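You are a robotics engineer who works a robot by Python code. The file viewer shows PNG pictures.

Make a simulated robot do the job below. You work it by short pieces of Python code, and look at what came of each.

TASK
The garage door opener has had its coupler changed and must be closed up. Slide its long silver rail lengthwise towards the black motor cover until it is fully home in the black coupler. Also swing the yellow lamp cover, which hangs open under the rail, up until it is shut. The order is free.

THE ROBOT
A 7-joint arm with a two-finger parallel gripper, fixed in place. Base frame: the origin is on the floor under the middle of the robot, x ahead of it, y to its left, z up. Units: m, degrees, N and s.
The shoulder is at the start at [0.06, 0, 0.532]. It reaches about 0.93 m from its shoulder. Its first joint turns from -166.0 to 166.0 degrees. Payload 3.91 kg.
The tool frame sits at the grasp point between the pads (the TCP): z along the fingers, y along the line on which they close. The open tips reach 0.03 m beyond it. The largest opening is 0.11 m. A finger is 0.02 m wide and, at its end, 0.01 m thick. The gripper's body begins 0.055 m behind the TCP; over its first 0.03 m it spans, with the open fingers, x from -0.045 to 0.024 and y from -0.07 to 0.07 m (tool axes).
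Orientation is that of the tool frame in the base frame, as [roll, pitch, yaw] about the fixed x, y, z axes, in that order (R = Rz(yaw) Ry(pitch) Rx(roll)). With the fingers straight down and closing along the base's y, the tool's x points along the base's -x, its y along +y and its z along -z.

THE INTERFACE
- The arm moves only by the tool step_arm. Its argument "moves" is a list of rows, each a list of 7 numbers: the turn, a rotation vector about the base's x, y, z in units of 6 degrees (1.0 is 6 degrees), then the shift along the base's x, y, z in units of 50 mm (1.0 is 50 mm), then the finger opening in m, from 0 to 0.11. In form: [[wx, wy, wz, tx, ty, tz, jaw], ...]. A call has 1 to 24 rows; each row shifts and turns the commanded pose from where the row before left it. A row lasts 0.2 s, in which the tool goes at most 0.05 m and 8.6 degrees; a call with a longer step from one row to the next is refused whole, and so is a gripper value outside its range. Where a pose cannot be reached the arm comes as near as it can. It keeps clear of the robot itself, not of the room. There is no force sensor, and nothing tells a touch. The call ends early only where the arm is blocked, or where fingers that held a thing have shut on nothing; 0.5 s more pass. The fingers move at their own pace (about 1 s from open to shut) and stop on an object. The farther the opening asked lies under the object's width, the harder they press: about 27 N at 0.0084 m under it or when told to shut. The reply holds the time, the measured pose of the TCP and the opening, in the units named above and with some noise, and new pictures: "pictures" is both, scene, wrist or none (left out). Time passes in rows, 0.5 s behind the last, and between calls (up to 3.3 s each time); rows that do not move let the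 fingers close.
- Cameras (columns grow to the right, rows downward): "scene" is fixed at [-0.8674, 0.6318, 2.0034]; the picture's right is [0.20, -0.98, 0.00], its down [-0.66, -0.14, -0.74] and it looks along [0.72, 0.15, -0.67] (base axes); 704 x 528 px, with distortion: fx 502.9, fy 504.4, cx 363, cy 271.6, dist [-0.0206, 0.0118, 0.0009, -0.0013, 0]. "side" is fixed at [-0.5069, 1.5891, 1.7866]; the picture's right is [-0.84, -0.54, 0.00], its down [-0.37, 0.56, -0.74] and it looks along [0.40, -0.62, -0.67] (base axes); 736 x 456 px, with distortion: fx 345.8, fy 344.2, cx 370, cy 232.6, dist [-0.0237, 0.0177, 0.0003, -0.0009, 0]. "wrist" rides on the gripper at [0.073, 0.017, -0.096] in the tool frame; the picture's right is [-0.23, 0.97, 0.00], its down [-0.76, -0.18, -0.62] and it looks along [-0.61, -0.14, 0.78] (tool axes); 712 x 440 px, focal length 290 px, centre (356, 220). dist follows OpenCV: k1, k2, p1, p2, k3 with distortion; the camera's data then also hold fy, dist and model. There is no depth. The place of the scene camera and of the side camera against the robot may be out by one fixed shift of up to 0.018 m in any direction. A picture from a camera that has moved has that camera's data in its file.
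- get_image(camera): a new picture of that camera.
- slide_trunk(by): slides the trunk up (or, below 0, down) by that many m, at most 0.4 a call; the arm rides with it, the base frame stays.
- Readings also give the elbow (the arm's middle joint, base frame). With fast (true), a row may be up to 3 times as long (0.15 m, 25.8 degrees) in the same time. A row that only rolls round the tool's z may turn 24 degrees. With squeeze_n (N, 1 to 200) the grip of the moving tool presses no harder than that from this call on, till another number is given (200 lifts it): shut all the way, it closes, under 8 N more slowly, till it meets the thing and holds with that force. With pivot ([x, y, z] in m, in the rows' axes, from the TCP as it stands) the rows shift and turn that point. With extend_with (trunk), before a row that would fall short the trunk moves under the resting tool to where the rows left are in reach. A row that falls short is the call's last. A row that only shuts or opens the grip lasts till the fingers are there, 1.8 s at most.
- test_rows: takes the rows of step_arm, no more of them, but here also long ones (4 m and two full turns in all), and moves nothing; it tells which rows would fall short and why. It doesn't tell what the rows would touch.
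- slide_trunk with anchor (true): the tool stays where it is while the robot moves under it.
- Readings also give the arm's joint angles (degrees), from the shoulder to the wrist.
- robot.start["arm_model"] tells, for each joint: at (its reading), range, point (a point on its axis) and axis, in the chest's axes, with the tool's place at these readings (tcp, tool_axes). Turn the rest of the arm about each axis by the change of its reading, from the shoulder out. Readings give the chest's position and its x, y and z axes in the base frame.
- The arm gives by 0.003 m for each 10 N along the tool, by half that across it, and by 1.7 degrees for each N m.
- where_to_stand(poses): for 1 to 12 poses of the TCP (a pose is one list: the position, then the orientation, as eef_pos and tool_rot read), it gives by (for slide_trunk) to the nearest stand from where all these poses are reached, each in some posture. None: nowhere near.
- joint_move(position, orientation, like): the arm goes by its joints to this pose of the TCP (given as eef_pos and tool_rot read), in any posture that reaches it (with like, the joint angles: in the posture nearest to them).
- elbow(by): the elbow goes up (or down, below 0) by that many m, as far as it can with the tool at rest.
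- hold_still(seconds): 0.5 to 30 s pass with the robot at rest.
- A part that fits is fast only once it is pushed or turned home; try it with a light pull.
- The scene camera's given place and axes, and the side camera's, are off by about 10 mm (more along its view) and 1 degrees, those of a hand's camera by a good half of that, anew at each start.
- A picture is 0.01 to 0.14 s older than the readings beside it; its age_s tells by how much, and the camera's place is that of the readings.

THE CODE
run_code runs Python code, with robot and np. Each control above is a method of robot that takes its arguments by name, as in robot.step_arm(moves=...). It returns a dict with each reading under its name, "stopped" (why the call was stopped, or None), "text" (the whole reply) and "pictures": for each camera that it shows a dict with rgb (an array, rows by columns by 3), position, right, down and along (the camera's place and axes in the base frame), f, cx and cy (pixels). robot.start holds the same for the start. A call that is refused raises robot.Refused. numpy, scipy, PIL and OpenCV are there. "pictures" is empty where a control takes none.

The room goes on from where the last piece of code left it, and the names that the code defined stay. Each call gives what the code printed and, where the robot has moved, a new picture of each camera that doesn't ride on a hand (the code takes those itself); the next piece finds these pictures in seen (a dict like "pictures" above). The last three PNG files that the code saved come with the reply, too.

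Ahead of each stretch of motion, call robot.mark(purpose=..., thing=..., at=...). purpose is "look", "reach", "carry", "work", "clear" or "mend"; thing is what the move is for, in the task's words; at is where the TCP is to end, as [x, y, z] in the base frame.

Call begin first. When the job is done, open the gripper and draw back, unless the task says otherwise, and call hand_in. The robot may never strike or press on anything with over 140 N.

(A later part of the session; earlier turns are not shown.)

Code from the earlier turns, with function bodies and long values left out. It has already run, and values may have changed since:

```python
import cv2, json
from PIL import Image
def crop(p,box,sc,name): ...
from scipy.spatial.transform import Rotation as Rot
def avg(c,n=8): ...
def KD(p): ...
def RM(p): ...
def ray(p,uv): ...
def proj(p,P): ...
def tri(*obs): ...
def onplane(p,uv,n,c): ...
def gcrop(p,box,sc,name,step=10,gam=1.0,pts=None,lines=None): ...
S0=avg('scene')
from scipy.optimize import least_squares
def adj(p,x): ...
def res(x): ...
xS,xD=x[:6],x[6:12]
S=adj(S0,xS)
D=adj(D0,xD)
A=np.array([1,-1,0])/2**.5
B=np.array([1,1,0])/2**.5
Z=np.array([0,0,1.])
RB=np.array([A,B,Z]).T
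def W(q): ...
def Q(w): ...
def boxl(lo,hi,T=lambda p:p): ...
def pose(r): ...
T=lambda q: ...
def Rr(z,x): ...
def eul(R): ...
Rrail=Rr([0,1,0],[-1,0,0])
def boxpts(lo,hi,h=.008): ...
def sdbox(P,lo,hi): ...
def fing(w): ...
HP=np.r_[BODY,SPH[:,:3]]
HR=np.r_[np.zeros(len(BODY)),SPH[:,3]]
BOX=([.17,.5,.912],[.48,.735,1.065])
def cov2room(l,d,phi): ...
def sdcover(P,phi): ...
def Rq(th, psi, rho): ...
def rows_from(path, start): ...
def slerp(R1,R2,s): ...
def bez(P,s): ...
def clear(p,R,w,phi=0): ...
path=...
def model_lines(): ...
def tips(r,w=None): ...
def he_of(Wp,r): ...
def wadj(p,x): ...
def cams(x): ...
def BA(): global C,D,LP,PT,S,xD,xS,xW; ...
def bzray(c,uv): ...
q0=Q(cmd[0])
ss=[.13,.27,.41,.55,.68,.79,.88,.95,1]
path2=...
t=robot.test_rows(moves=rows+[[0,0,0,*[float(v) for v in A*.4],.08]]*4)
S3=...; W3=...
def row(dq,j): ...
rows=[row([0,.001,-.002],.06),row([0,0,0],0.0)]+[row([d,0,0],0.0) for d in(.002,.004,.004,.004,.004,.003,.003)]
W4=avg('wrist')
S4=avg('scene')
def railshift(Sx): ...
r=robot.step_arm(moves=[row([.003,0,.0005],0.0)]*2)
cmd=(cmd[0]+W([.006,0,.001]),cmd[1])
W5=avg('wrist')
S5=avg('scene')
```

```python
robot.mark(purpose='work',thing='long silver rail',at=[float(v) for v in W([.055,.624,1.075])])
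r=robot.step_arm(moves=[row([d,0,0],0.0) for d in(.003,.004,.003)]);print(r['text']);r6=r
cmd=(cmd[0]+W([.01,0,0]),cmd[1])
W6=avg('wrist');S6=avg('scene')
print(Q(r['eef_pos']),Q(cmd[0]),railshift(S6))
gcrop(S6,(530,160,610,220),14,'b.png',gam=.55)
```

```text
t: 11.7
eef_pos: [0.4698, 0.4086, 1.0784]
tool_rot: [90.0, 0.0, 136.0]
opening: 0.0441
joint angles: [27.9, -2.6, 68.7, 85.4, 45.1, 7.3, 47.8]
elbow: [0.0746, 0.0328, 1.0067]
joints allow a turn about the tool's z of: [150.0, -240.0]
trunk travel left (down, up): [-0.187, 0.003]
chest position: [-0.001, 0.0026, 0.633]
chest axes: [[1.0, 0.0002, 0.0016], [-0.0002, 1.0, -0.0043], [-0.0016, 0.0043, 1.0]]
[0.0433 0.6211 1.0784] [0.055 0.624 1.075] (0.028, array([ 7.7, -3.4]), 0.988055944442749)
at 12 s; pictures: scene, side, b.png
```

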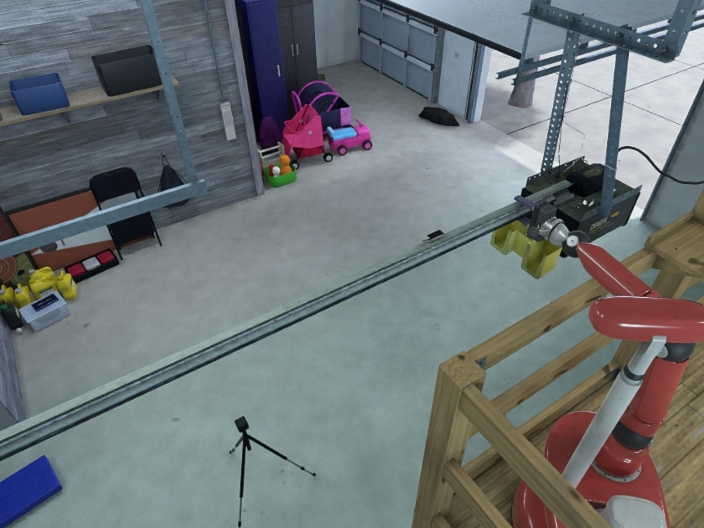

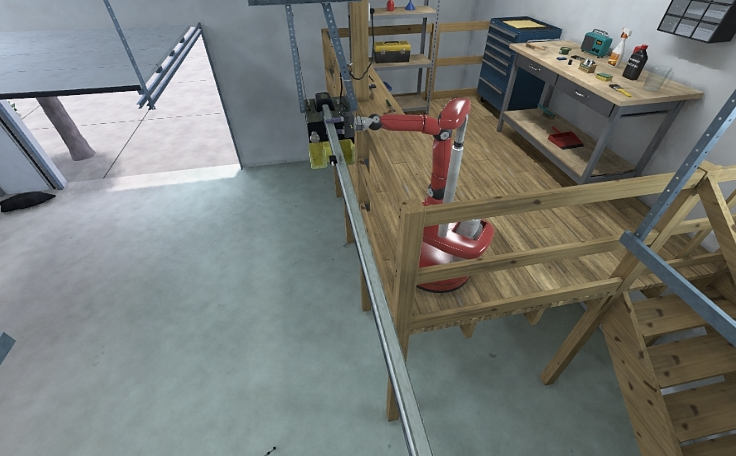

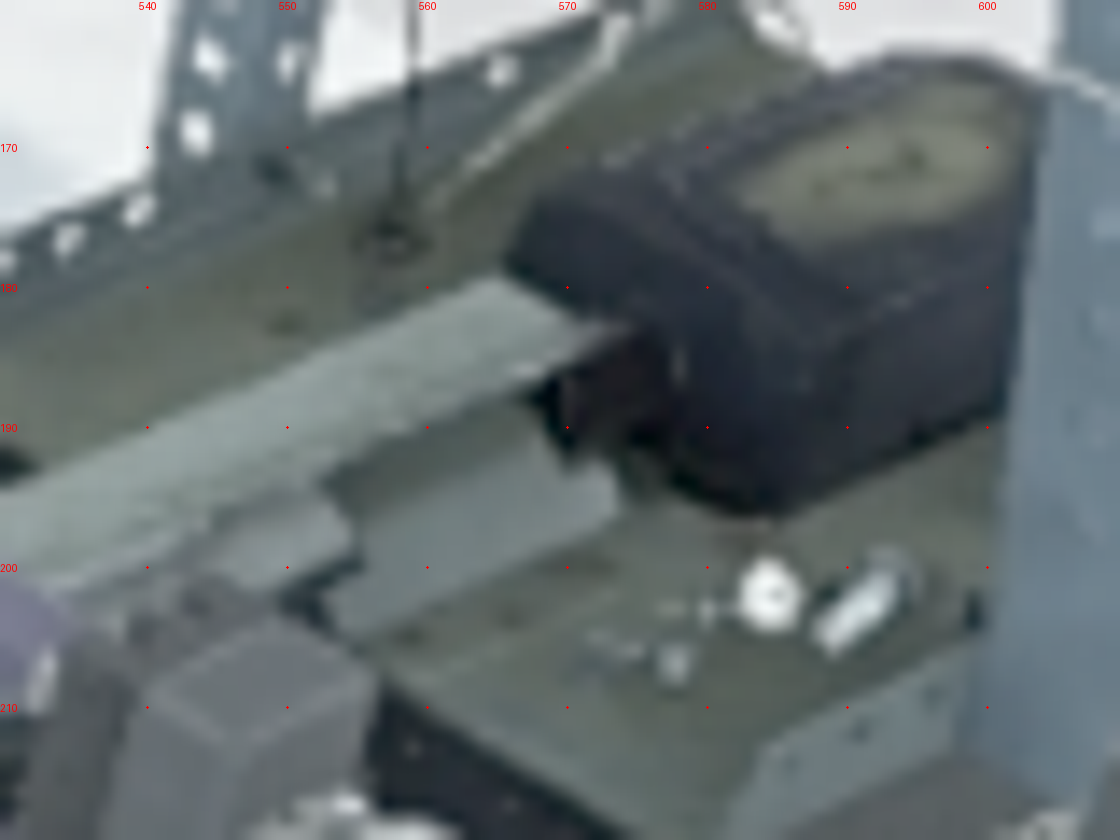

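```python
robot.mark(purpose='work',thing='long silver rail',at=[float(v) for v in W([.055,.624,1.075])])
r=robot.step_arm(moves=[row([d,0,0],0.0) for d in(.003,.004,.003)]);print(r['text']);r7=r
cmd=(cmd[0]+W([.01,0,0]),cmd[1])
W7=avg('wrist');S7=avg('scene')
print(Q(r['eef_pos']),Q(cmd[0]),railshift(S7))
gcrop(S7,(530,160,610,220),14,'b.png',gam=.55)
```

```text
t: 12.6
eef_pos: [0.4732, 0.4061, 1.0785]
tool_rot: [90.0, 0.0, 136.2]
opening: 0.0441
joint angles: [25.5, -2.1, 65.8, 85.3, 48.9, 7.9, 43.6]
elbow: [0.0765, 0.0305, 1.0077]
joints allow a turn about the tool's z of: [150.0, -220.0]
trunk travel left (down, up): [-0.187, 0.003]
chest position: [-0.0023, 0.0037, 0.6314]
chest axes: [[1.0, 0.001, 0.0029], [-0.001, 1.0, -0.0053], [-0.0029, 0.0053, 1.0]]
[0.0474 0.6218 1.0785] [0.065 0.624 1.075] (0.0302, array([ 8.3, -3.7]), 0.9877436757087708)
at 13 s; pictures: scene, side, b.png
```

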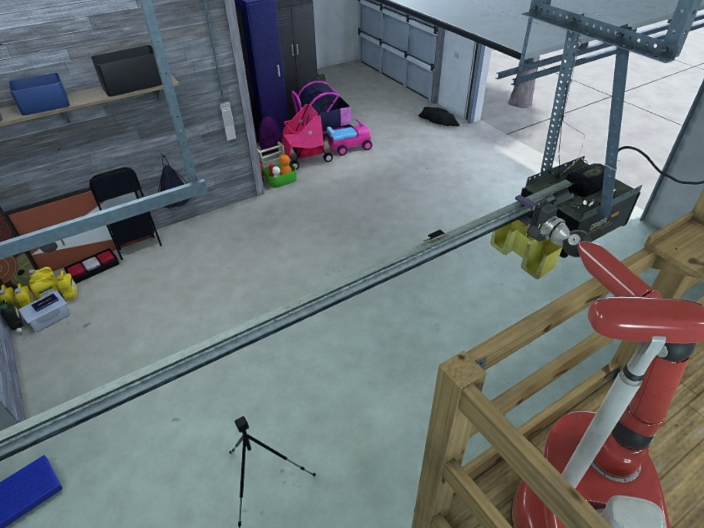

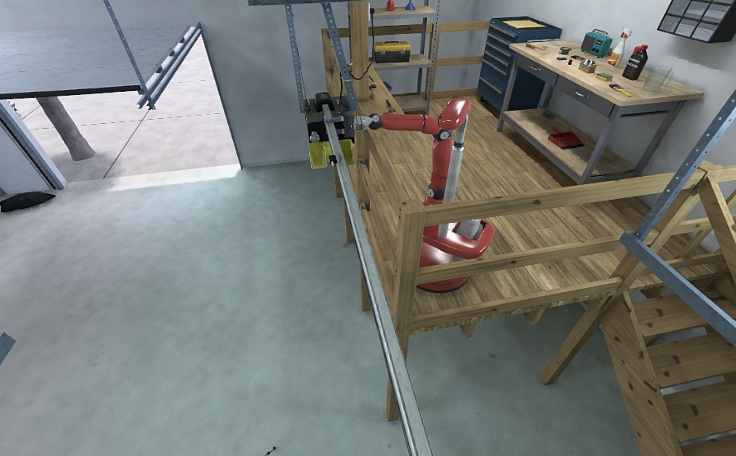

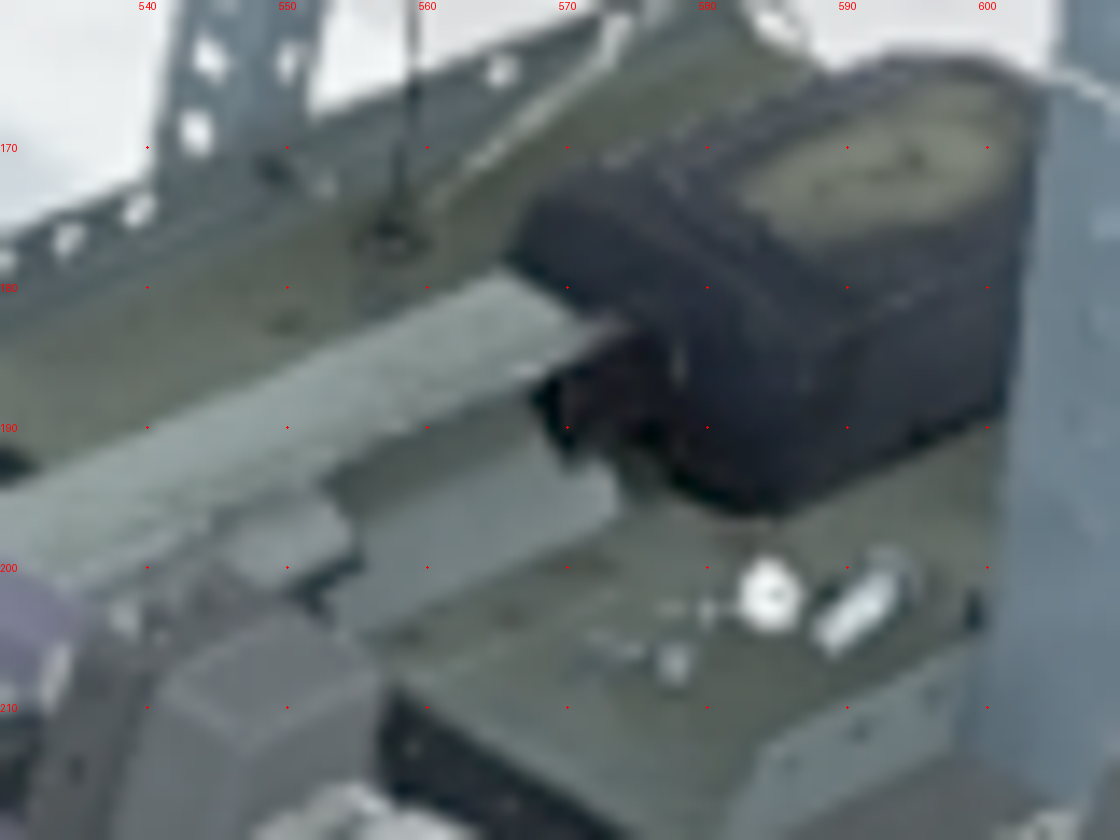

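```python
def unwrap(Wp,b=.618,z0=1.068,z1=1.094):
    c=wadj(Wp,xW);aa=np.arange(-.04,.08,.0002);zz=np.arange(z1,z0,-.0002)
    P=np.stack([*np.meshgrid(aa,zz)],-1);X=W(np.c_[P[...,0].ravel(),np.full(P[...,0].size,b),P[...,1].ravel()])
    uv=proj(c,X).reshape(len(zz),len(aa),2).astype(np.float32)
    g=cv2.remap(Wp['rgb'].mean(2).astype(np.float32),uv[...,0],uv[...,1],cv2.INTER_CUBIC,borderMode=cv2.BORDER_REPLICATE)
    return cv2.GaussianBlur(g,(0,0),2.5)-cv2.GaussianBlur(g,(0,0),sigmaX=25,sigmaY=2.5)
U=[unwrap(w) for w in(W3,W4,W5,W6,W7)]
Image.fromarray(np.clip(128+np.vstack(U)*40,0,255).astype(np.uint8)).resize((1200,1300)).save('a.png')
for w in(W3,W4,W5,W6,W7): print(Q(w['position']))
rs=[robot.get_image(camera='wrist') for _ in range(2)];print(rs[0].keys())
S7=avg('scene',30)
def circ(a,r=.016,b=.627,z=1.076): return W([[a,b+r*np.cos(t),z+r*np.sin(t)] for t in np.linspace(0,6.283,30)])
ims=[]
for p,n in((S0,'t0.png'),(S7,'t1.png')):
    gcrop(adj(p,xS),(555,172,587,200),22,'/tmp/'+n,gam=.45,step=0,lines=[circ(.262),circ(.295)]);ims.append(np.array(Image.open('/tmp/'+n)))
Image.fromarray(np.hstack(ims)).save('b.png')
```

```text
[-0.0557  0.5244  1.0931]
[-0.0404  0.5252  1.0934]
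[-0.0351  0.5252  1.0932]
[-0.0264  0.5246  1.0938]
[-0.0234  0.5252  1.0934]
dict_keys(['stopped', 'text', 'taken', 'pictures'])
at 13 s; pictures: t0.png, t1.png, b.png
```

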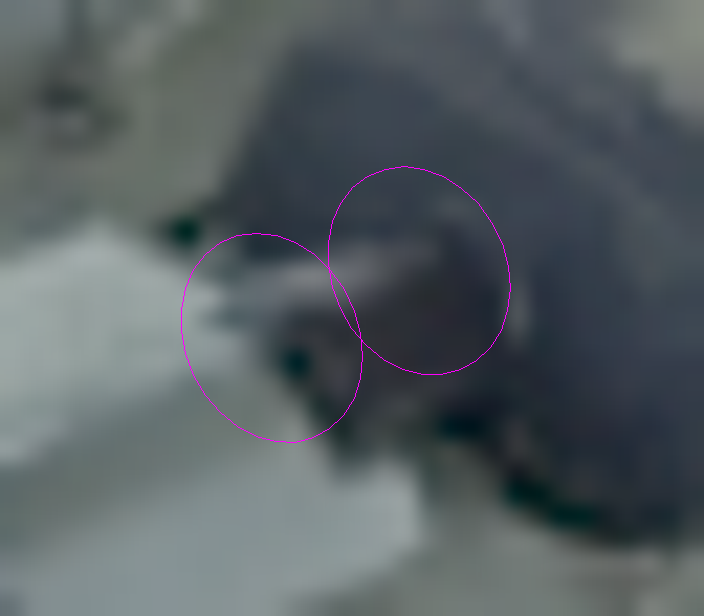

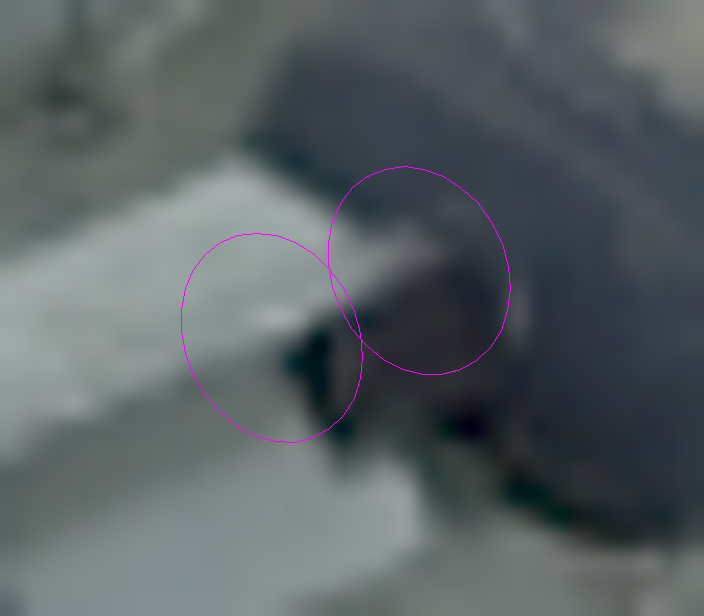

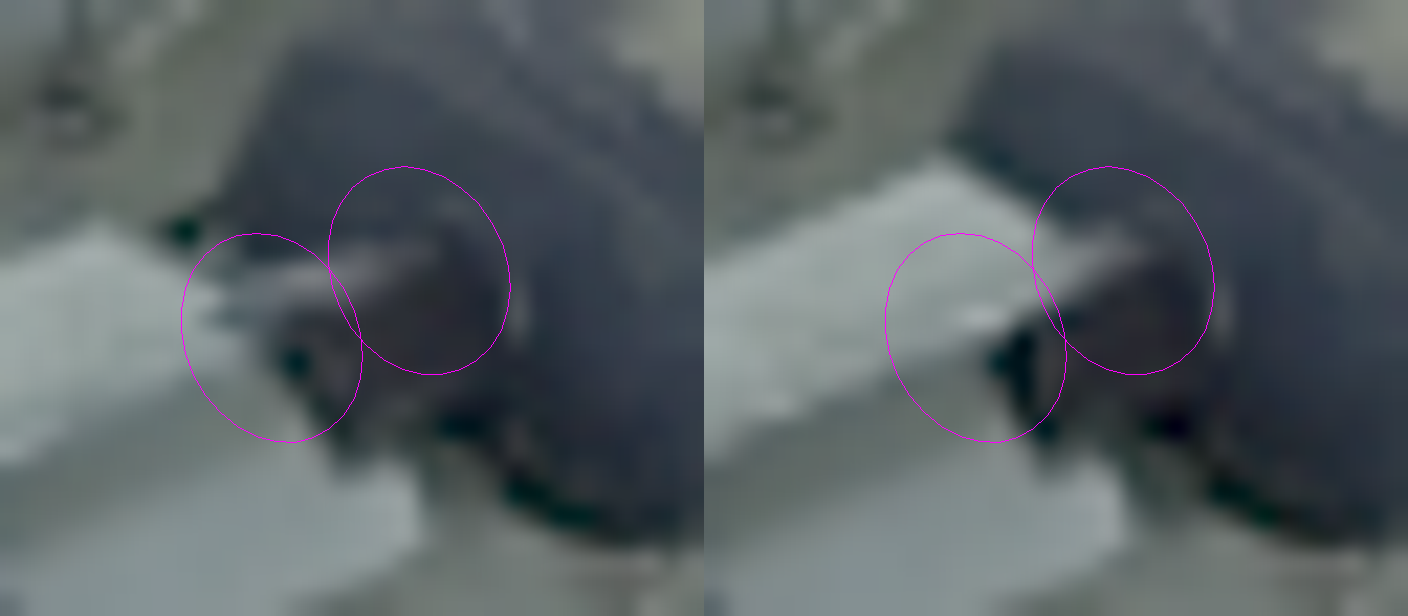

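View /workdir/runs/start0/a.png

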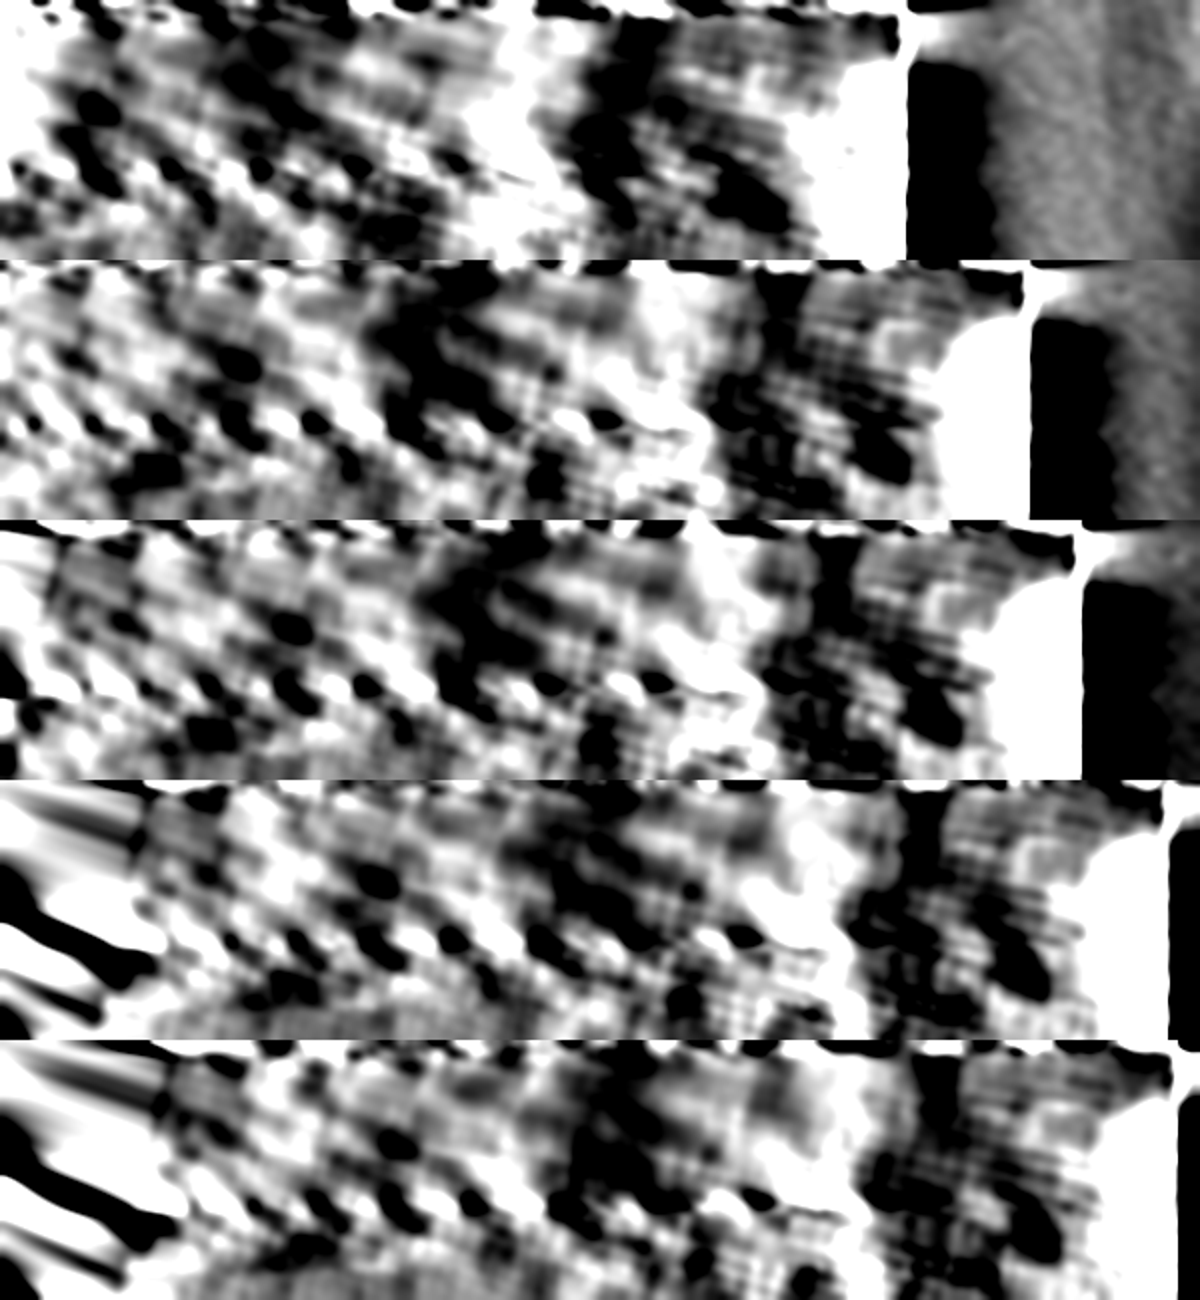

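```python
def same(Wp): 
    q=dict(W6);q['rgb']=Wp['rgb'];return unwrap(q)
V=[same(w) for w in(W4,W5,W6,W7)]
for i in range(3):
    t=V[i][15:-15,100:450];m=cv2.matchTemplate(V[i+1],t,cv2.TM_CCOEFF_NORMED);_,v,_,l=cv2.minMaxLoc(m);print('slip mm',(l[0]-100)*.2,(l[1]-15)*.2,v)
for i in range(4):
    t=U[i][15:-15,150:420];m=cv2.matchTemplate(U[i+1],t,cv2.TM_CCOEFF_NORMED);_,v,_,l=cv2.minMaxLoc(m);print('rail mm',(l[0]-150)*.2,(l[1]-15)*.2,v)
```

```text
slip mm 0.0 0.0 0.9733399152755737
slip mm 0.0 0.0 0.9578888416290283
slip mm 0.0 0.0 0.9434469938278198
rail mm 14.0 -0.6000000000000001 0.8436218500137329
rail mm 5.2 0.4 0.9764237403869629
rail mm 8.8 -0.6000000000000001 0.9630422592163086
rail mm 2.0 0.4 0.938707709312439
at 13 s; pictures: none, as the robot has not moved
```

```python
robot.mark(purpose='work',thing='long silver rail',at=[float(v) for v in W([.047,.623,1.076])])
r=robot.step_arm(moves=[row([d,0,0],0.0) for d in(.0025,.0025)]);print(r['text']);r8=r
cmd=(cmd[0]+W([.005,0,0]),cmd[1])
W8=avg('wrist');S8=avg('scene')
print(Q(r['eef_pos']),Q(cmd[0]),railshift(S8))
```

```text
t: 13.4
eef_pos: [0.4769, 0.4019, 1.0777]
tool_rot: [90.0, 0.0, 136.6]
opening: 0.044
joint angles: [23.9, -2.0, 63.5, 85.4, 53.3, 8.5, 39.2]
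elbow: [0.0773, 0.0315, 1.0091]
joints allow a turn about the tool's z of: [150.0, -220.0]
trunk travel left (down, up): [-0.187, 0.003]
chest position: [-0.002, 0.004, 0.6316]
chest axes: [[1.0, 0.0002, 0.0025], [-0.0002, 1.0, -0.0059], [-0.0025, 0.0059, 1.0]]
[0.053  0.6214 1.0777] [0.07  0.624 1.075] (0.0302, array([ 8.3, -3.7]), 0.9876941442489624)
at 13 s; pictures: scene, side
```

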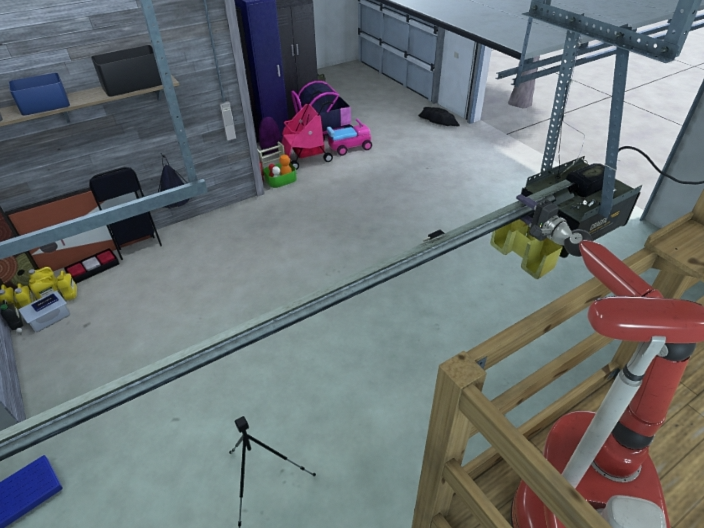

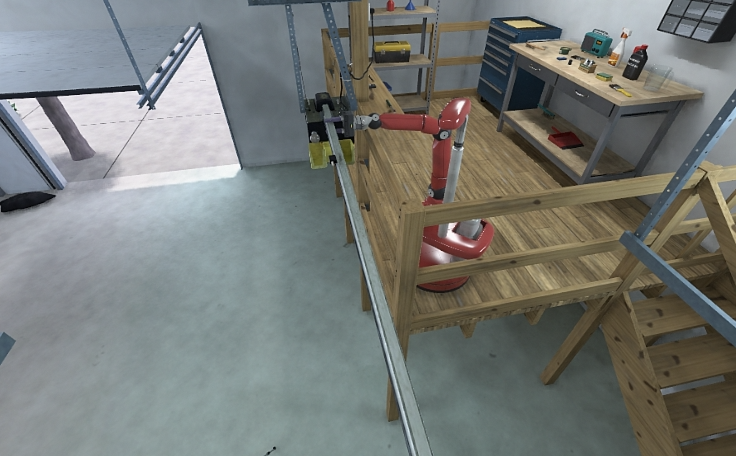

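```python
print([Q(onplane(S,uv,B,.521)) for uv in [(553.5,267.5),(539,277)]])
G=dict(ha=.166,hz=.941,b0=.521)
POLY=np.array([[.1675,.9426],[.085,.943],[.080,.845],[.157,.855]])
RAILING=([-.45,.355,.80],[.45,.400,.897]);RAIL=([-2,.605,1.053],[.28,.65,1.10])
def rotaz(P,phi):  # turn room points about the hinge by phi (closing)
    P=np.array(P,float);c,s=np.cos(np.radians(phi)),np.sin(np.radians(phi));da=P[...,0]-G['ha'];dz=P[...,2]-G['hz']
    return np.stack([G['ha']+c*da+s*dz,P[...,1],G['hz']-s*da+c*dz],-1)
def sdcover(P,phi):
    P=rotaz(P,-phi);X=P[...,[0,2]];d=[];ins=[]
    for i in range(4):
        u,v=POLY[i],POLY[(i+1)%4];e=v-u;t=np.clip((X-u)@e/(e@e),0,1);d.append(np.linalg.norm(X-u-t[...,None]*e,axis=-1));ins.append(e[0]*(X-u)[...,1]-e[1]*(X-u)[...,0]>0)
    d2=np.min(d,0)*np.where(np.all(ins,0),-1,1);db=np.maximum(G['b0']-P[...,1],P[...,1]-.742)
    return np.hypot(np.maximum(d2,0),np.maximum(db,0))+np.minimum(np.maximum(d2,db),0)
SH=np.array([.042,.043,.632])
def elbow_of(w,sw=0):
    v=w-SH;d=np.linalg.norm(v);u=v/d;l1,l2=.376,.348;x=(l1*l1-l2*l2+d*d)/(2*d);h=np.sqrt(max(0,l1*l1-x*x))
    n=Z-u*(u@Z);n/=np.linalg.norm(n);return SH+u*x+h*(n*np.cos(sw)+np.cross(u,n)*np.sin(sw))
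def fore(w,sw=0):
    e=elbow_of(w,sw);t=np.linspace(0,1,30)[:,None];return (sdbox(w+(e-w)*t,*RAILING)-(.043+.01*t[:,0])).min()
out=[]
for w in [.08,.11]:
  FP=fing(w)
  for th in range(36,60,3):
    for psi in range(0,50,5):
      for rho in range(-135,-59,15):
        R=Rq(th,psi,rho)
        tip=R@np.array([0,w/2+.005,.03]);z=R[:,2]; ov=.018
        tp=np.array([.098+ov*z[0]/z[1],G['b0']+ov,.79]);p=tp-tip
        P=FP@R.T+p;m=(P[:,1]>G['b0'])&(P[:,0]>.08)
        p[2]+=.846-P[m,2].max();P=FP@R.T+p;H=HP@R.T+p
        c1=min((sdbox(H,*RAILING)-HR).min(),sdbox(P,*RAILING).min());c2=(sdcover(H,0)-HR).min();wr=p-.205*z;c3=min(fore(wr,s) for s in(-.25,.25))
        out.append((min(c1,c2*1.7,c3),w,th,psi,rho,c1,c2,c3,*p,*wr))
out.sort(reverse=True)
np.set_printoptions(precision=3,suppress=True,linewidth=170)
print(np.array(out[:20]))
```

```text
[array([0.1583, 0.521 , 0.8549]), array([0.0909, 0.521 , 0.8464])]
[[   0.033    0.11    39.      25.    -135.       0.035    0.019    0.035    0.058    0.559    0.858   -0.029    0.414    0.974]
 [   0.03     0.11    39.      20.    -135.       0.034    0.018    0.041    0.056    0.555    0.86    -0.014    0.405    0.981]
 [   0.03     0.11    36.      25.    -135.       0.03     0.022    0.031    0.057    0.556    0.862   -0.029    0.406    0.971]
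 [   0.029    0.11    42.      20.    -120.       0.029    0.018    0.036    0.048    0.551    0.847   -0.022    0.408    0.976]
 [   0.029    0.11    39.      15.    -135.       0.03     0.017    0.047    0.055    0.552    0.862    0.002    0.398    0.987]
 [   0.029    0.11    39.      30.    -135.       0.031    0.02     0.029    0.06     0.562    0.855   -0.043    0.424    0.967]
 [   0.028    0.11    36.      20.    -135.       0.028    0.021    0.037    0.056    0.553    0.864   -0.014    0.397    0.977]
 [   0.028    0.11    45.      25.    -120.       0.035    0.016    0.032    0.05     0.557    0.839   -0.037    0.425    0.971]
 [   0.028    0.11    42.      30.    -135.       0.036    0.016    0.031    0.06     0.564    0.85    -0.042    0.432    0.969]
 [   0.027    0.08    42.      25.    -135.       0.031    0.016    0.036    0.068    0.55     0.851   -0.019    0.412    0.975]
 [   0.027    0.11    42.      25.    -135.       0.042    0.016    0.041    0.058    0.561    0.856   -0.028    0.422    0.98 ]
 [   0.027    0.11    36.      15.    -135.       0.027    0.021    0.043    0.055    0.549    0.867    0.002    0.389    0.983]
 [   0.027    0.11    42.      25.    -120.       0.028    0.019    0.027    0.05     0.555    0.841   -0.037    0.417    0.965]
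 [   0.026    0.08    42.      30.    -135.       0.028    0.017    0.026    0.069    0.553    0.846   -0.033    0.421    0.965]
 [   0.026    0.11    48.      20.    -105.       0.026    0.015    0.031    0.043    0.545    0.827   -0.027    0.416    0.97 ]
 [   0.026    0.11    42.      20.    -135.       0.037    0.015    0.047    0.057    0.557    0.858   -0.013    0.414    0.987]
 [   0.025    0.11    42.      15.    -120.       0.025    0.017    0.042    0.047    0.548    0.85    -0.007    0.4      0.982]
 [   0.025    0.11    39.      10.    -135.       0.025    0.016    0.054    0.055    0.548    0.868    0.019    0.392    0.995]
 [   0.025    0.11    48.      15.    -105.       0.026    0.015    0.041    0.041    0.541    0.834   -0.012    0.409    0.981]
 [   0.025    0.08    42.      20.    -135.       0.027    0.015    0.042    0.067    0.547    0.853   -0.003    0.404    0.982]]
at 13 s; pictures: none, as the robot has not moved
```

```python
am=robot.start['arm_model'];AT=np.array(am['at']);JP=np.array(am['point']);JA=np.array(am['axis']);JR=np.array(am['range'])
CH=np.array([.0002,.0008,.632]);CR=np.array([[1,0,0],[0,1,-.002],[0,.002,1]]).T
def fk(q):
    R=np.eye(3);t=np.zeros(3);pts=[]
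    for i in range(7):
        pts.append(R@JP[i]+t);Ri=Rot.from_rotvec(JA[i]/np.linalg.norm(JA[i])*np.radians(q[i]-AT[i])).as_matrix()
        t=t+R@(JP[i]-Ri@JP[i]);R=R@Ri
    Rt=Rot.from_matrix(CR@R@np.array(am['tool_axes']).T).as_matrix()
    return CH+CR@(R@np.array(am['tcp'])+t),Rt,CH+np.array(pts)@CR.T
def ik(p,R,q0,wt=np.ones(7)):
    def f(q):
        a,b,_=fk(q);return np.r_[(a-p)*1000,np.degrees(Rot.from_matrix(b@R.T).as_rotvec())*3,(q-q0)*.03*wt]
    s=least_squares(f,q0);return s.x
qn=np.array(r8['joint angles']);a,b,c=fk(qn);print(Q(a),eul(b),Q(c[3]),Q(r8['elbow']))
out=[]
w=.11;FP=fing(w)
for th in range(36,63,3):
    for psi in range(0,50,5):
      for rho in range(0,121,10):
        R=Rq(th,psi,rho)
        tip=R@np.array([0,-w/2-.005,.03]);z=R[:,2]; ov=.018
        tp=np.array([.098+ov*z[0]/z[1],G['b0']+ov,.79]);p=tp-tip
        P=FP@R.T+p;m=(P[:,1]>G['b0'])&(P[:,0]>.08)
        p[2]+=.846-P[m,2].max();P=FP@R.T+p;H=HP@R.T+p
        c1=min((sdbox(H,*RAILING)-HR).min(),sdbox(P,*RAILING).min());c2=(sdcover(H,0)-HR).min();wr=p-.205*z;c3=min(fore(wr,s) for s in(-.25,.25))
        out.append((min(c1,c2*1.7,c3),w,th,psi,rho,c1,c2,c3,*p,*wr))
out.sort(reverse=True);print(np.array(out[:12]))
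o=out[0];print(ik(W(o[8:11]),RB@Rq(*o[2:5]),np.array([30,0,70,90,-30,50,60.])))
for q0 in([30,0,70,90,-30,50,240.],[30,0,70,90,140,-50,70.]):
    q=ik(W([.048,.551,.847]),RB@Rq(42,22,-120),np.array(q0));print(q,Q(fk(q)[2][3]))
```

```text
[0.058 0.62  1.079] [ 89.832  -0.327 136.406] [0.034 0.076 1.007] [0.032 0.077 1.009]
[[ 0.021  0.11  36.    25.    50.     0.023  0.012  0.025  0.054  0.555  0.855 -0.033  0.405  0.965]
 [ 0.019  0.11  39.    25.    60.     0.022  0.011  0.023  0.049  0.554  0.846 -0.038  0.409  0.963]
 [ 0.019  0.11  36.    20.    50.     0.025  0.011  0.034  0.053  0.552  0.86  -0.017  0.396  0.974]
 [ 0.019  0.11  36.    30.    50.     0.02   0.014  0.019  0.056  0.559  0.853 -0.046  0.416  0.958]
 [ 0.019  0.11  36.    35.    40.     0.024  0.011  0.02   0.065  0.564  0.86  -0.053  0.428  0.958]
 [ 0.019  0.11  39.    15.    60.     0.019  0.011  0.036  0.046  0.546  0.851 -0.007  0.392  0.976]
 [ 0.019  0.11  36.    30.    40.     0.028  0.011  0.027  0.062  0.561  0.861 -0.04   0.417  0.966]
 [ 0.018  0.11  36.    15.    50.     0.024  0.011  0.039  0.052  0.548  0.863 -0.001  0.388  0.979]
 [ 0.018  0.11  39.    20.    60.     0.022  0.01   0.03   0.047  0.55   0.848 -0.023  0.4    0.97 ]
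 [ 0.017  0.11  39.    30.    50.     0.027  0.01   0.025  0.057  0.561  0.851 -0.046  0.423  0.963]
 [ 0.017  0.11  39.    40.    40.     0.03   0.01   0.017  0.069  0.569  0.853 -0.063  0.447  0.952]
 [ 0.016  0.11  39.    25.    50.     0.031  0.009  0.031  0.054  0.557  0.854 -0.032  0.413  0.971]]
[ 32.491 -15.106  76.042 105.346 -28.859  31.139  76.332]
[ 26.218  -7.813  75.336 103.278 -32.459  38.742 245.205] [-0.009  0.064  1.004]
[ 21.313  -5.838  72.236 103.3   143.746 -39.983  68.055] [0.003 0.065 1.006]
at 13 s; pictures: none, as the robot has not moved
```

```python
from scipy.interpolate import PchipInterpolator as PC, CubicSpline
from scipy.optimize import brentq
TIP=np.array([0,-.06,.03]);FP=fing(.11);PUSH=FP[FP[:,1]<0];OTHER=FP[FP[:,1]>0]
ORI=PC([0,15,90,100],[[38,22,50],[36,23,54],[20,35,80],[20,35,80]])
def swing(phi,gap=0.):
    R=Rq(*ORI(np.clip(phi,0,100)));f=np.clip(phi/90,0,1)
    bt=.539+.012*np.clip((phi-40)/50,0,1)
    t0=rotaz([.106-.006*f,bt,.846],phi);n=rotaz([G['ha'],0,G['hz']-1],phi)-[G['ha'],0,G['hz']]
    p=t0-R@TIP
    k=brentq(lambda k:sdcover(PUSH@R.T+p+k*n,phi).min()-1e-4,-.012,.06)
    return p+(k+gap)*n,R
def rep(p,R,j,phi=0):
    H=HP@R.T+p;F=fing(j);O=F[F[:,1]>0]@R.T+p;U=F[F[:,1]<0]@R.T+p;AL=np.r_[H,O,U];rr=np.r_[HR,np.zeros(len(F))]
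    return np.r_[p,p+R@TIP,[(sdbox(AL,*b)-rr).min() for b in(RAILING,BOX,RAIL)],(sdcover(H,phi)-HR).min(),sdcover(O,phi).min(),sdcover(U,phi).min(),fore(p-.205*R[:,2],.25)]
print('tcp tip | railing box rail | cover: body other pusher | forearm')
for phi in range(0,96,10): print(phi,rep(*swing(phi),.11,phi))
pc,Rc=swing(0,.008)
WP=np.array([[.052,.624,1.076,0,0,0],[.048,.575,1.076,0,0,0],[.03,.535,1.06,8,3,8],[.005,.535,.99,22,11,28],[.003,.545,.91,33,19,44],[pc[0]-.042,pc[1],pc[2]+.012,38,22,50]])
sp=PC([0,2,4,7,10,13.],WP)
appr=[]
for t in [.6,1.6,2.6,3.6,4.6,5.6,6.6,7.6,8.6,9.6,10.6,11.6,12.4,13]:
    v=sp(t);appr.append((W(v[:3]),RB@Rq(*v[3:]),min(.11,.085+.008*t)));print(t,rep(v[:3],Rq(*v[3:]),appr[-1][2]))
print(rep(pc,Rc,.11))
c0=(W([.052,.624,1.076]),cmd[1])
full=[(c0[0],c0[1],0.)]+appr+[(W(pc),RB@Rc,.11)]+[(W(swing(f)[0]),RB@swing(f)[1],.11) for f in(10,25,40,55,70,85,95)]
print(robot.test_rows(moves=rows_from(full,cmd))['text'])
q=qn.copy()
for p,R,j in full: q=ik(p,R,q);print(q.round(0),Q(fk(q)[2][3]))
```

```text
tcp tip | railing box rail | cover: body other pusher | forearm
0 [0.052 0.554 0.857 0.106 0.539 0.82  0.029 0.071 0.115 0.01  0.051 0.    0.034]
10 [0.03  0.553 0.869 0.086 0.539 0.834 0.034 0.093 0.108 0.023 0.06  0.    0.042]
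20 [0.011 0.552 0.885 0.069 0.539 0.853 0.037 0.106 0.099 0.033 0.067 0.    0.053]
30 [-0.002  0.551  0.905  0.057  0.539  0.876  0.038  0.108  0.086  0.044  0.072  0.     0.064]
40 [-0.012  0.55   0.923  0.049  0.539  0.899  0.037  0.113  0.076  0.053  0.078  0.     0.071]
50 [-0.019  0.552  0.94   0.044  0.541  0.921  0.041  0.119  0.066  0.054  0.083  0.     0.077]
60 [-0.021  0.555  0.959  0.044  0.544  0.944  0.047  0.12   0.055  0.055  0.088  0.     0.084]
70 [-0.018  0.558  0.977  0.047  0.546  0.967  0.056  0.117  0.046  0.058  0.092  0.     0.091]
80 [-0.011  0.561  0.995  0.054  0.549  0.988  0.067  0.11   0.04   0.06   0.095  0.     0.1  ]
90 [0.    0.563 1.014 0.066 0.551 1.007 0.08  0.099 0.029 0.061 0.097 0.    0.111]
0.6 [0.052 0.608 1.076 0.052 0.638 1.016 0.136 0.073 0.021 0.076 0.179 0.077 0.119]
1.6 [0.049 0.584 1.076 0.049 0.614 1.016 0.136 0.076 0.025 0.076 0.184 0.074 0.125]
2.6 [0.044 0.56  1.074 0.046 0.589 1.013 0.135 0.08  0.03  0.077 0.186 0.07  0.133]
3.6 [0.034 0.538 1.065 0.041 0.561 1.002 0.124 0.09  0.034 0.087 0.18  0.062 0.145]
4.6 [0.024 0.535 1.051 0.038 0.553 0.987 0.116 0.099 0.028 0.088 0.168 0.055 0.146]
5.6 [0.014 0.535 1.027 0.036 0.546 0.965 0.1   0.107 0.022 0.084 0.15  0.043 0.139]
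6.6 [0.006 0.535 1.    0.037 0.54  0.941 0.082 0.114 0.018 0.078 0.131 0.037 0.127]
7.6 [0.004 0.536 0.974 0.042 0.535 0.918 0.065 0.116 0.039 0.071 0.114 0.031 0.114]
8.6 [0.003 0.539 0.945 0.047 0.533 0.895 0.049 0.113 0.064 0.061 0.102 0.025 0.097]
9.6 [0.003 0.544 0.919 0.051 0.534 0.873 0.037 0.114 0.079 0.054 0.101 0.02  0.079]
10.6 [0.003 0.547 0.898 0.054 0.535 0.856 0.033 0.118 0.089 0.05  0.1   0.017 0.065]
11.6 [0.005 0.55  0.88  0.058 0.536 0.841 0.034 0.116 0.1   0.045 0.098 0.012 0.053]
12.4 [0.008 0.553 0.868 0.061 0.538 0.831 0.035 0.114 0.107 0.04  0.095 0.012 0.044]
13 [0.01  0.554 0.861 0.064 0.539 0.824 0.032 0.112 0.112 0.037 0.093 0.012 0.038]
[0.052 0.554 0.849 0.106 0.539 0.812 0.023 0.073 0.121 0.01  0.05  0.006 0.026]
every row is in reach
[43. -3. 82. 85. 49.  7. 45.] [0.023 0.079 1.006]
[28. -7. 64. 88. 65. 10. 32.] [0.003 0.066 1.006]
[ 21. -12.  53.  92.  76.  15.  24.] [-0.023  0.047  1.003]
[ 20. -18.  47.  95.  77.  19.  26.] [-0.051  0.03   0.997]
[ 25. -25.  46.  96.  69.  27.  34.] [-0.092  0.023  0.983]
[ 30. -28.  49.  95.  62.  31.  38.] [-0.115  0.03   0.974]
[ 34. -32.  51.  95.  57.  35.  38.] [-0.136  0.037  0.963]
[ 36. -35.  54.  96.  52.  37.  36.] [-0.154  0.043  0.953]
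[ 38. -37.  56.  97.  48.  39.  34.] [-0.166  0.049  0.945]
[ 41. -39.  59.  98.  44.  40.  32.] [-0.178  0.058  0.937]
[ 43. -40.  62.  99.  41.  41.  30.] [-0.187  0.068  0.93 ]
[ 44. -41.  64. 100.  40.  41.  28.] [-0.192  0.074  0.925]
[ 46. -42.  66. 101.  38.  41.  26.] [-0.196  0.08   0.921]
[ 47. -42.  68. 102.  38.  40.  26.] [-0.197  0.085  0.92 ]
[ 47. -42.  69. 102.  38.  40.  25.] [-0.197  0.087  0.919]
[ 49. -38.  70. 106.  38.  35.  20.] [-0.174  0.092  0.936]
[ 47. -40.  68. 103.  37.  37.  22.] [-0.186  0.087  0.928]
[ 46. -43.  66.  99.  35.  40.  22.] [-0.201  0.082  0.916]
[ 46. -46.  64.  96.  32.  41.  22.] [-0.214  0.081  0.905]
[ 48. -48.  63.  92.  30.  41.  20.] [-0.223  0.088  0.895]
[ 50. -49.  63.  88.  27.  42.  19.] [-0.224  0.1    0.892]
[ 53. -47.  63.  84.  26.  43.  17.] [-0.215  0.112  0.898]
[ 55. -45.  63.  81.  25.  44.  16.] [-0.203  0.118  0.907]
at 13 s; pictures: scene, side
```

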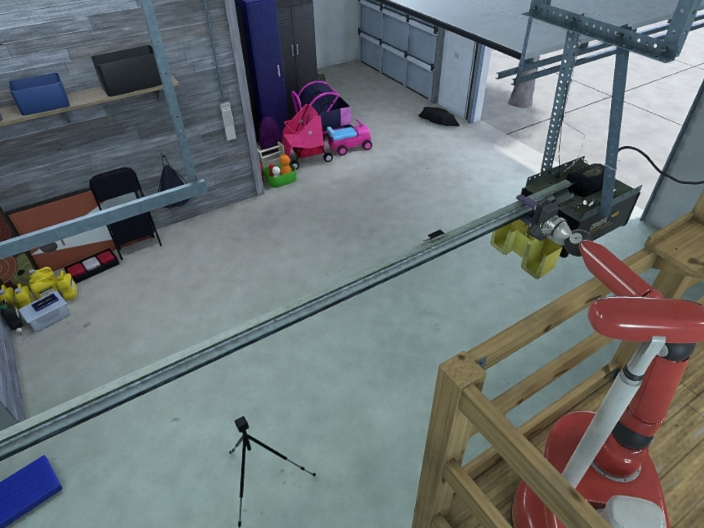

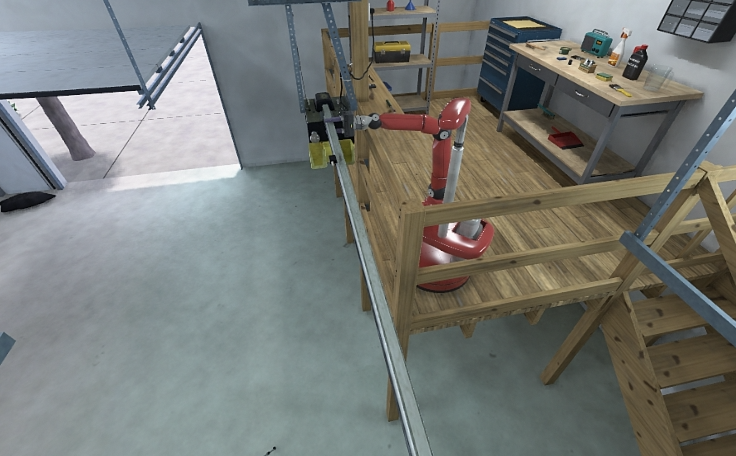

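```python
WP[2,1]=.528;WP[3,1]=.526;WP[4,1]=.543
sp=PC([0,2,4,7,10,13.],WP)
def ap(ts): return [(W(sp(t)[:3]),RB@Rq(*sp(t)[3:]),min(.11,.085+.008*t)) for t in ts]
robot.mark(purpose='clear',thing='long silver rail',at=[float(v) for v in W(sp(3.6)[:3])])
mid=((cmd[0]+c0[0])/2,cmd[1],0.)
pa=[mid,(c0[0],c0[1],0.),(c0[0],c0[1],.08)]+ap([.6,1.6,2.6,3.6])
r=robot.step_arm(moves=rows_from(pa,cmd));cmd=pa[-1][:2];print(r['text']);print(Q(r['eef_pos']),Q(cmd[0]),eul(cmd[1]),Q(r['elbow']))
r9=r;W9=avg('wrist');S9=avg('scene');print(railshift(S9))
if r['stopped'] is None and np.linalg.norm(r['eef_pos']-cmd[0])<.006 and railshift(S9)[0]>.0295:
    robot.mark(purpose='reach',thing='yellow lamp cover',at=[float(v) for v in W(pc)])
    pa=ap([4.6,5.6,6.6,7.6,8.6])
    r=robot.step_arm(moves=rows_from(pa,cmd));cmd=pa[-1][:2];print(r['text']);print(Q(r['eef_pos']),Q(cmd[0]),eul(cmd[1]),Q(r['elbow']))
    r10=r;W10=avg('wrist');S10=avg('scene');D10=avg('side')
    def covl(phi=0):
        L=[W(rotaz([[a,b,z] for a,z in np.r_[POLY,POLY[:1]]],phi)) for b in(.521,.597,.742)]
        return L+[W(rotaz([[a,.521,z],[a,.742,z]],phi)) for a,z in POLY]
    gcrop(wadj(W10,xW),(0,0,712,440),2,'a.png',step=20,gam=.8,lines=covl())
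    gcrop(adj(S10,xS),(470,160,640,330),7,'b.png',gam=.7,pts=tips(r10))
    gcrop(adj(D10,xD),(295,85,415,185),10,'c.png',gam=.7,pts=tips(r10))
```

```text
t: 16.3
eef_pos: [0.3994, 0.3509, 1.0659]
tool_rot: [95.8, 6.2, 133.7]
opening: 0.11
joint angles: [14.5, -22.1, 40.4, 96.8, 61.4, 23.1, 37.5]
elbow: [-0.0415, 0.0544, 0.9952]
joints allow a turn about the tool's z of: [10.0, -310.0]
trunk travel left (down, up): [-0.187, 0.003]
chest position: [-0.0, 0.0018, 0.6326]
chest axes: [[1.0, 0.0, 0.0], [0.0, 1.0, -0.0023], [0.0, 0.0023, 1.0]]
[0.034 0.531 1.066] [0.034 0.532 1.065] [ 96.101   6.109 133.434] [-0.068  0.009  0.995]
(0.0302, array([ 8.3, -3.7]), 0.9877011775970459)
Traceback (most recent call last):
  File "code26", line 13, in <module>
    r=robot.step_arm(moves=rows_from(pa,cmd));cmd=pa[-1][:2];print(r['text']);print(Q(r['eef_pos']),Q(cmd[0]),eul(cmd[1]),Q(r['elbow']))
Refused: row 2 steps farther than a row can; nothing moved
at 16 s; pictures: scene, side
```

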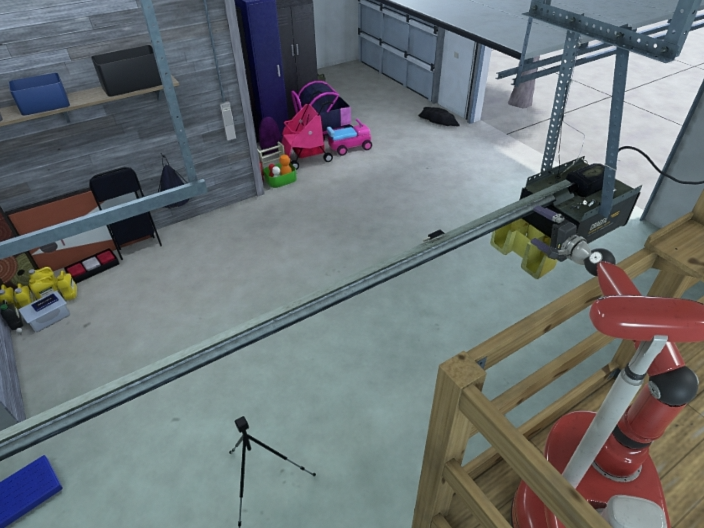

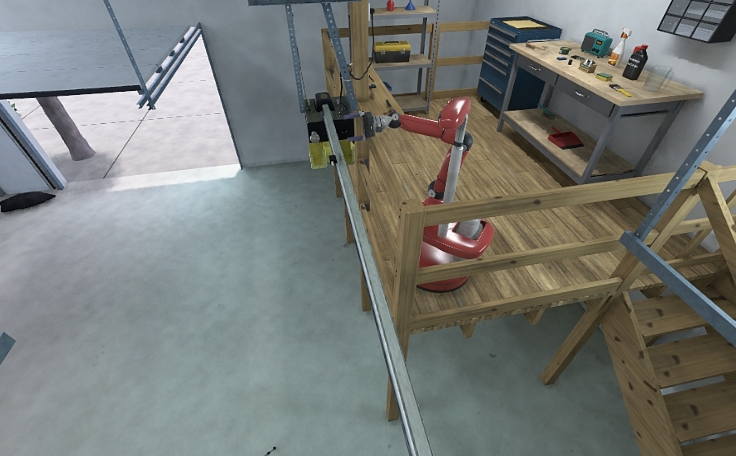

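```python
print('pole',Q(tri((S,(620,395)),(D,(454.3,162)))[0]))
def covl(phi=0):
    L=[W(rotaz([[a,b,z] for a,z in np.r_[POLY,POLY[:1]]],phi)) for b in(.521,.597,.742)]
    return L+[W(rotaz([[a,.521,z],[a,.742,z]],phi)) for a,z in POLY]
def go(pa,extra=[]):
    global cmd
    rows=rows_from(pa,cmd);a=np.array(rows);print('max step',np.linalg.norm(a[:,:3],axis=1).max()*6,np.linalg.norm(a[:,3:6],axis=1).max()*.05)
    t=robot.test_rows(moves=rows_from(pa+extra,cmd))['text']
    if not t.startswith('every'): raise Exception(t)
    r=robot.step_arm(moves=rows);cmd=pa[-1][:2];print(r['text']);print(Q(r['eef_pos']),Q(cmd[0]),eul(cmd[1]),'elbow',Q(r['elbow']));return r
def look(r,phi=0):
    w=avg('wrist');s=avg('scene');d=avg('side')
    gcrop(wadj(w,xW),(0,0,712,440),2,'a.png',step=20,gam=.8,lines=covl(phi))
    gcrop(adj(s,xS),(470,160,640,330),6,'b.png',gam=.7,pts=tips(r))
    gcrop(adj(d,xD),(295,85,415,185),9,'c.png',gam=.7,pts=tips(r));return w,s,d
robot.mark(purpose='reach',thing='yellow lamp cover',at=[float(v) for v in W(pc)])
r10=go(ap([4.4,5.15,5.9,6.65,7.4,8.2,8.8]),ap([10,11,12,13])+[(W(pc),RB@Rc,.11)])
W10,S10,D10=look(r10)
```

```text
pole [-0.148  0.07   0.927]
max step 7.235487746358627 0.023004381419809525
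t: 19.0
eef_pos: [0.3789, 0.3754, 0.9404]
tool_rot: [128.4, 40.8, 143.8]
opening: 0.11
joint angles: [15.2, -20.0, 57.0, 99.4, -6.9, 32.6, 69.3]
elbow: [-0.0376, 0.0602, 0.9943]
joints allow a turn about the tool's z of: [0.0, -270.0]
trunk travel left (down, up): [-0.187, 0.003]
chest position: [-0.0001, 0.002, 0.6325]
chest axes: [[1.0, 0.0, 0.0002], [0.0, 1.0, -0.0026], [-0.0002, 0.0026, 1.0]]
[0.002 0.533 0.94 ] [0.003 0.535 0.94 ] [128.395  40.827 143.821] elbow [-0.069  0.016  0.994]
at 19 s; pictures: scene, side, a.png, b.png, c.png
```

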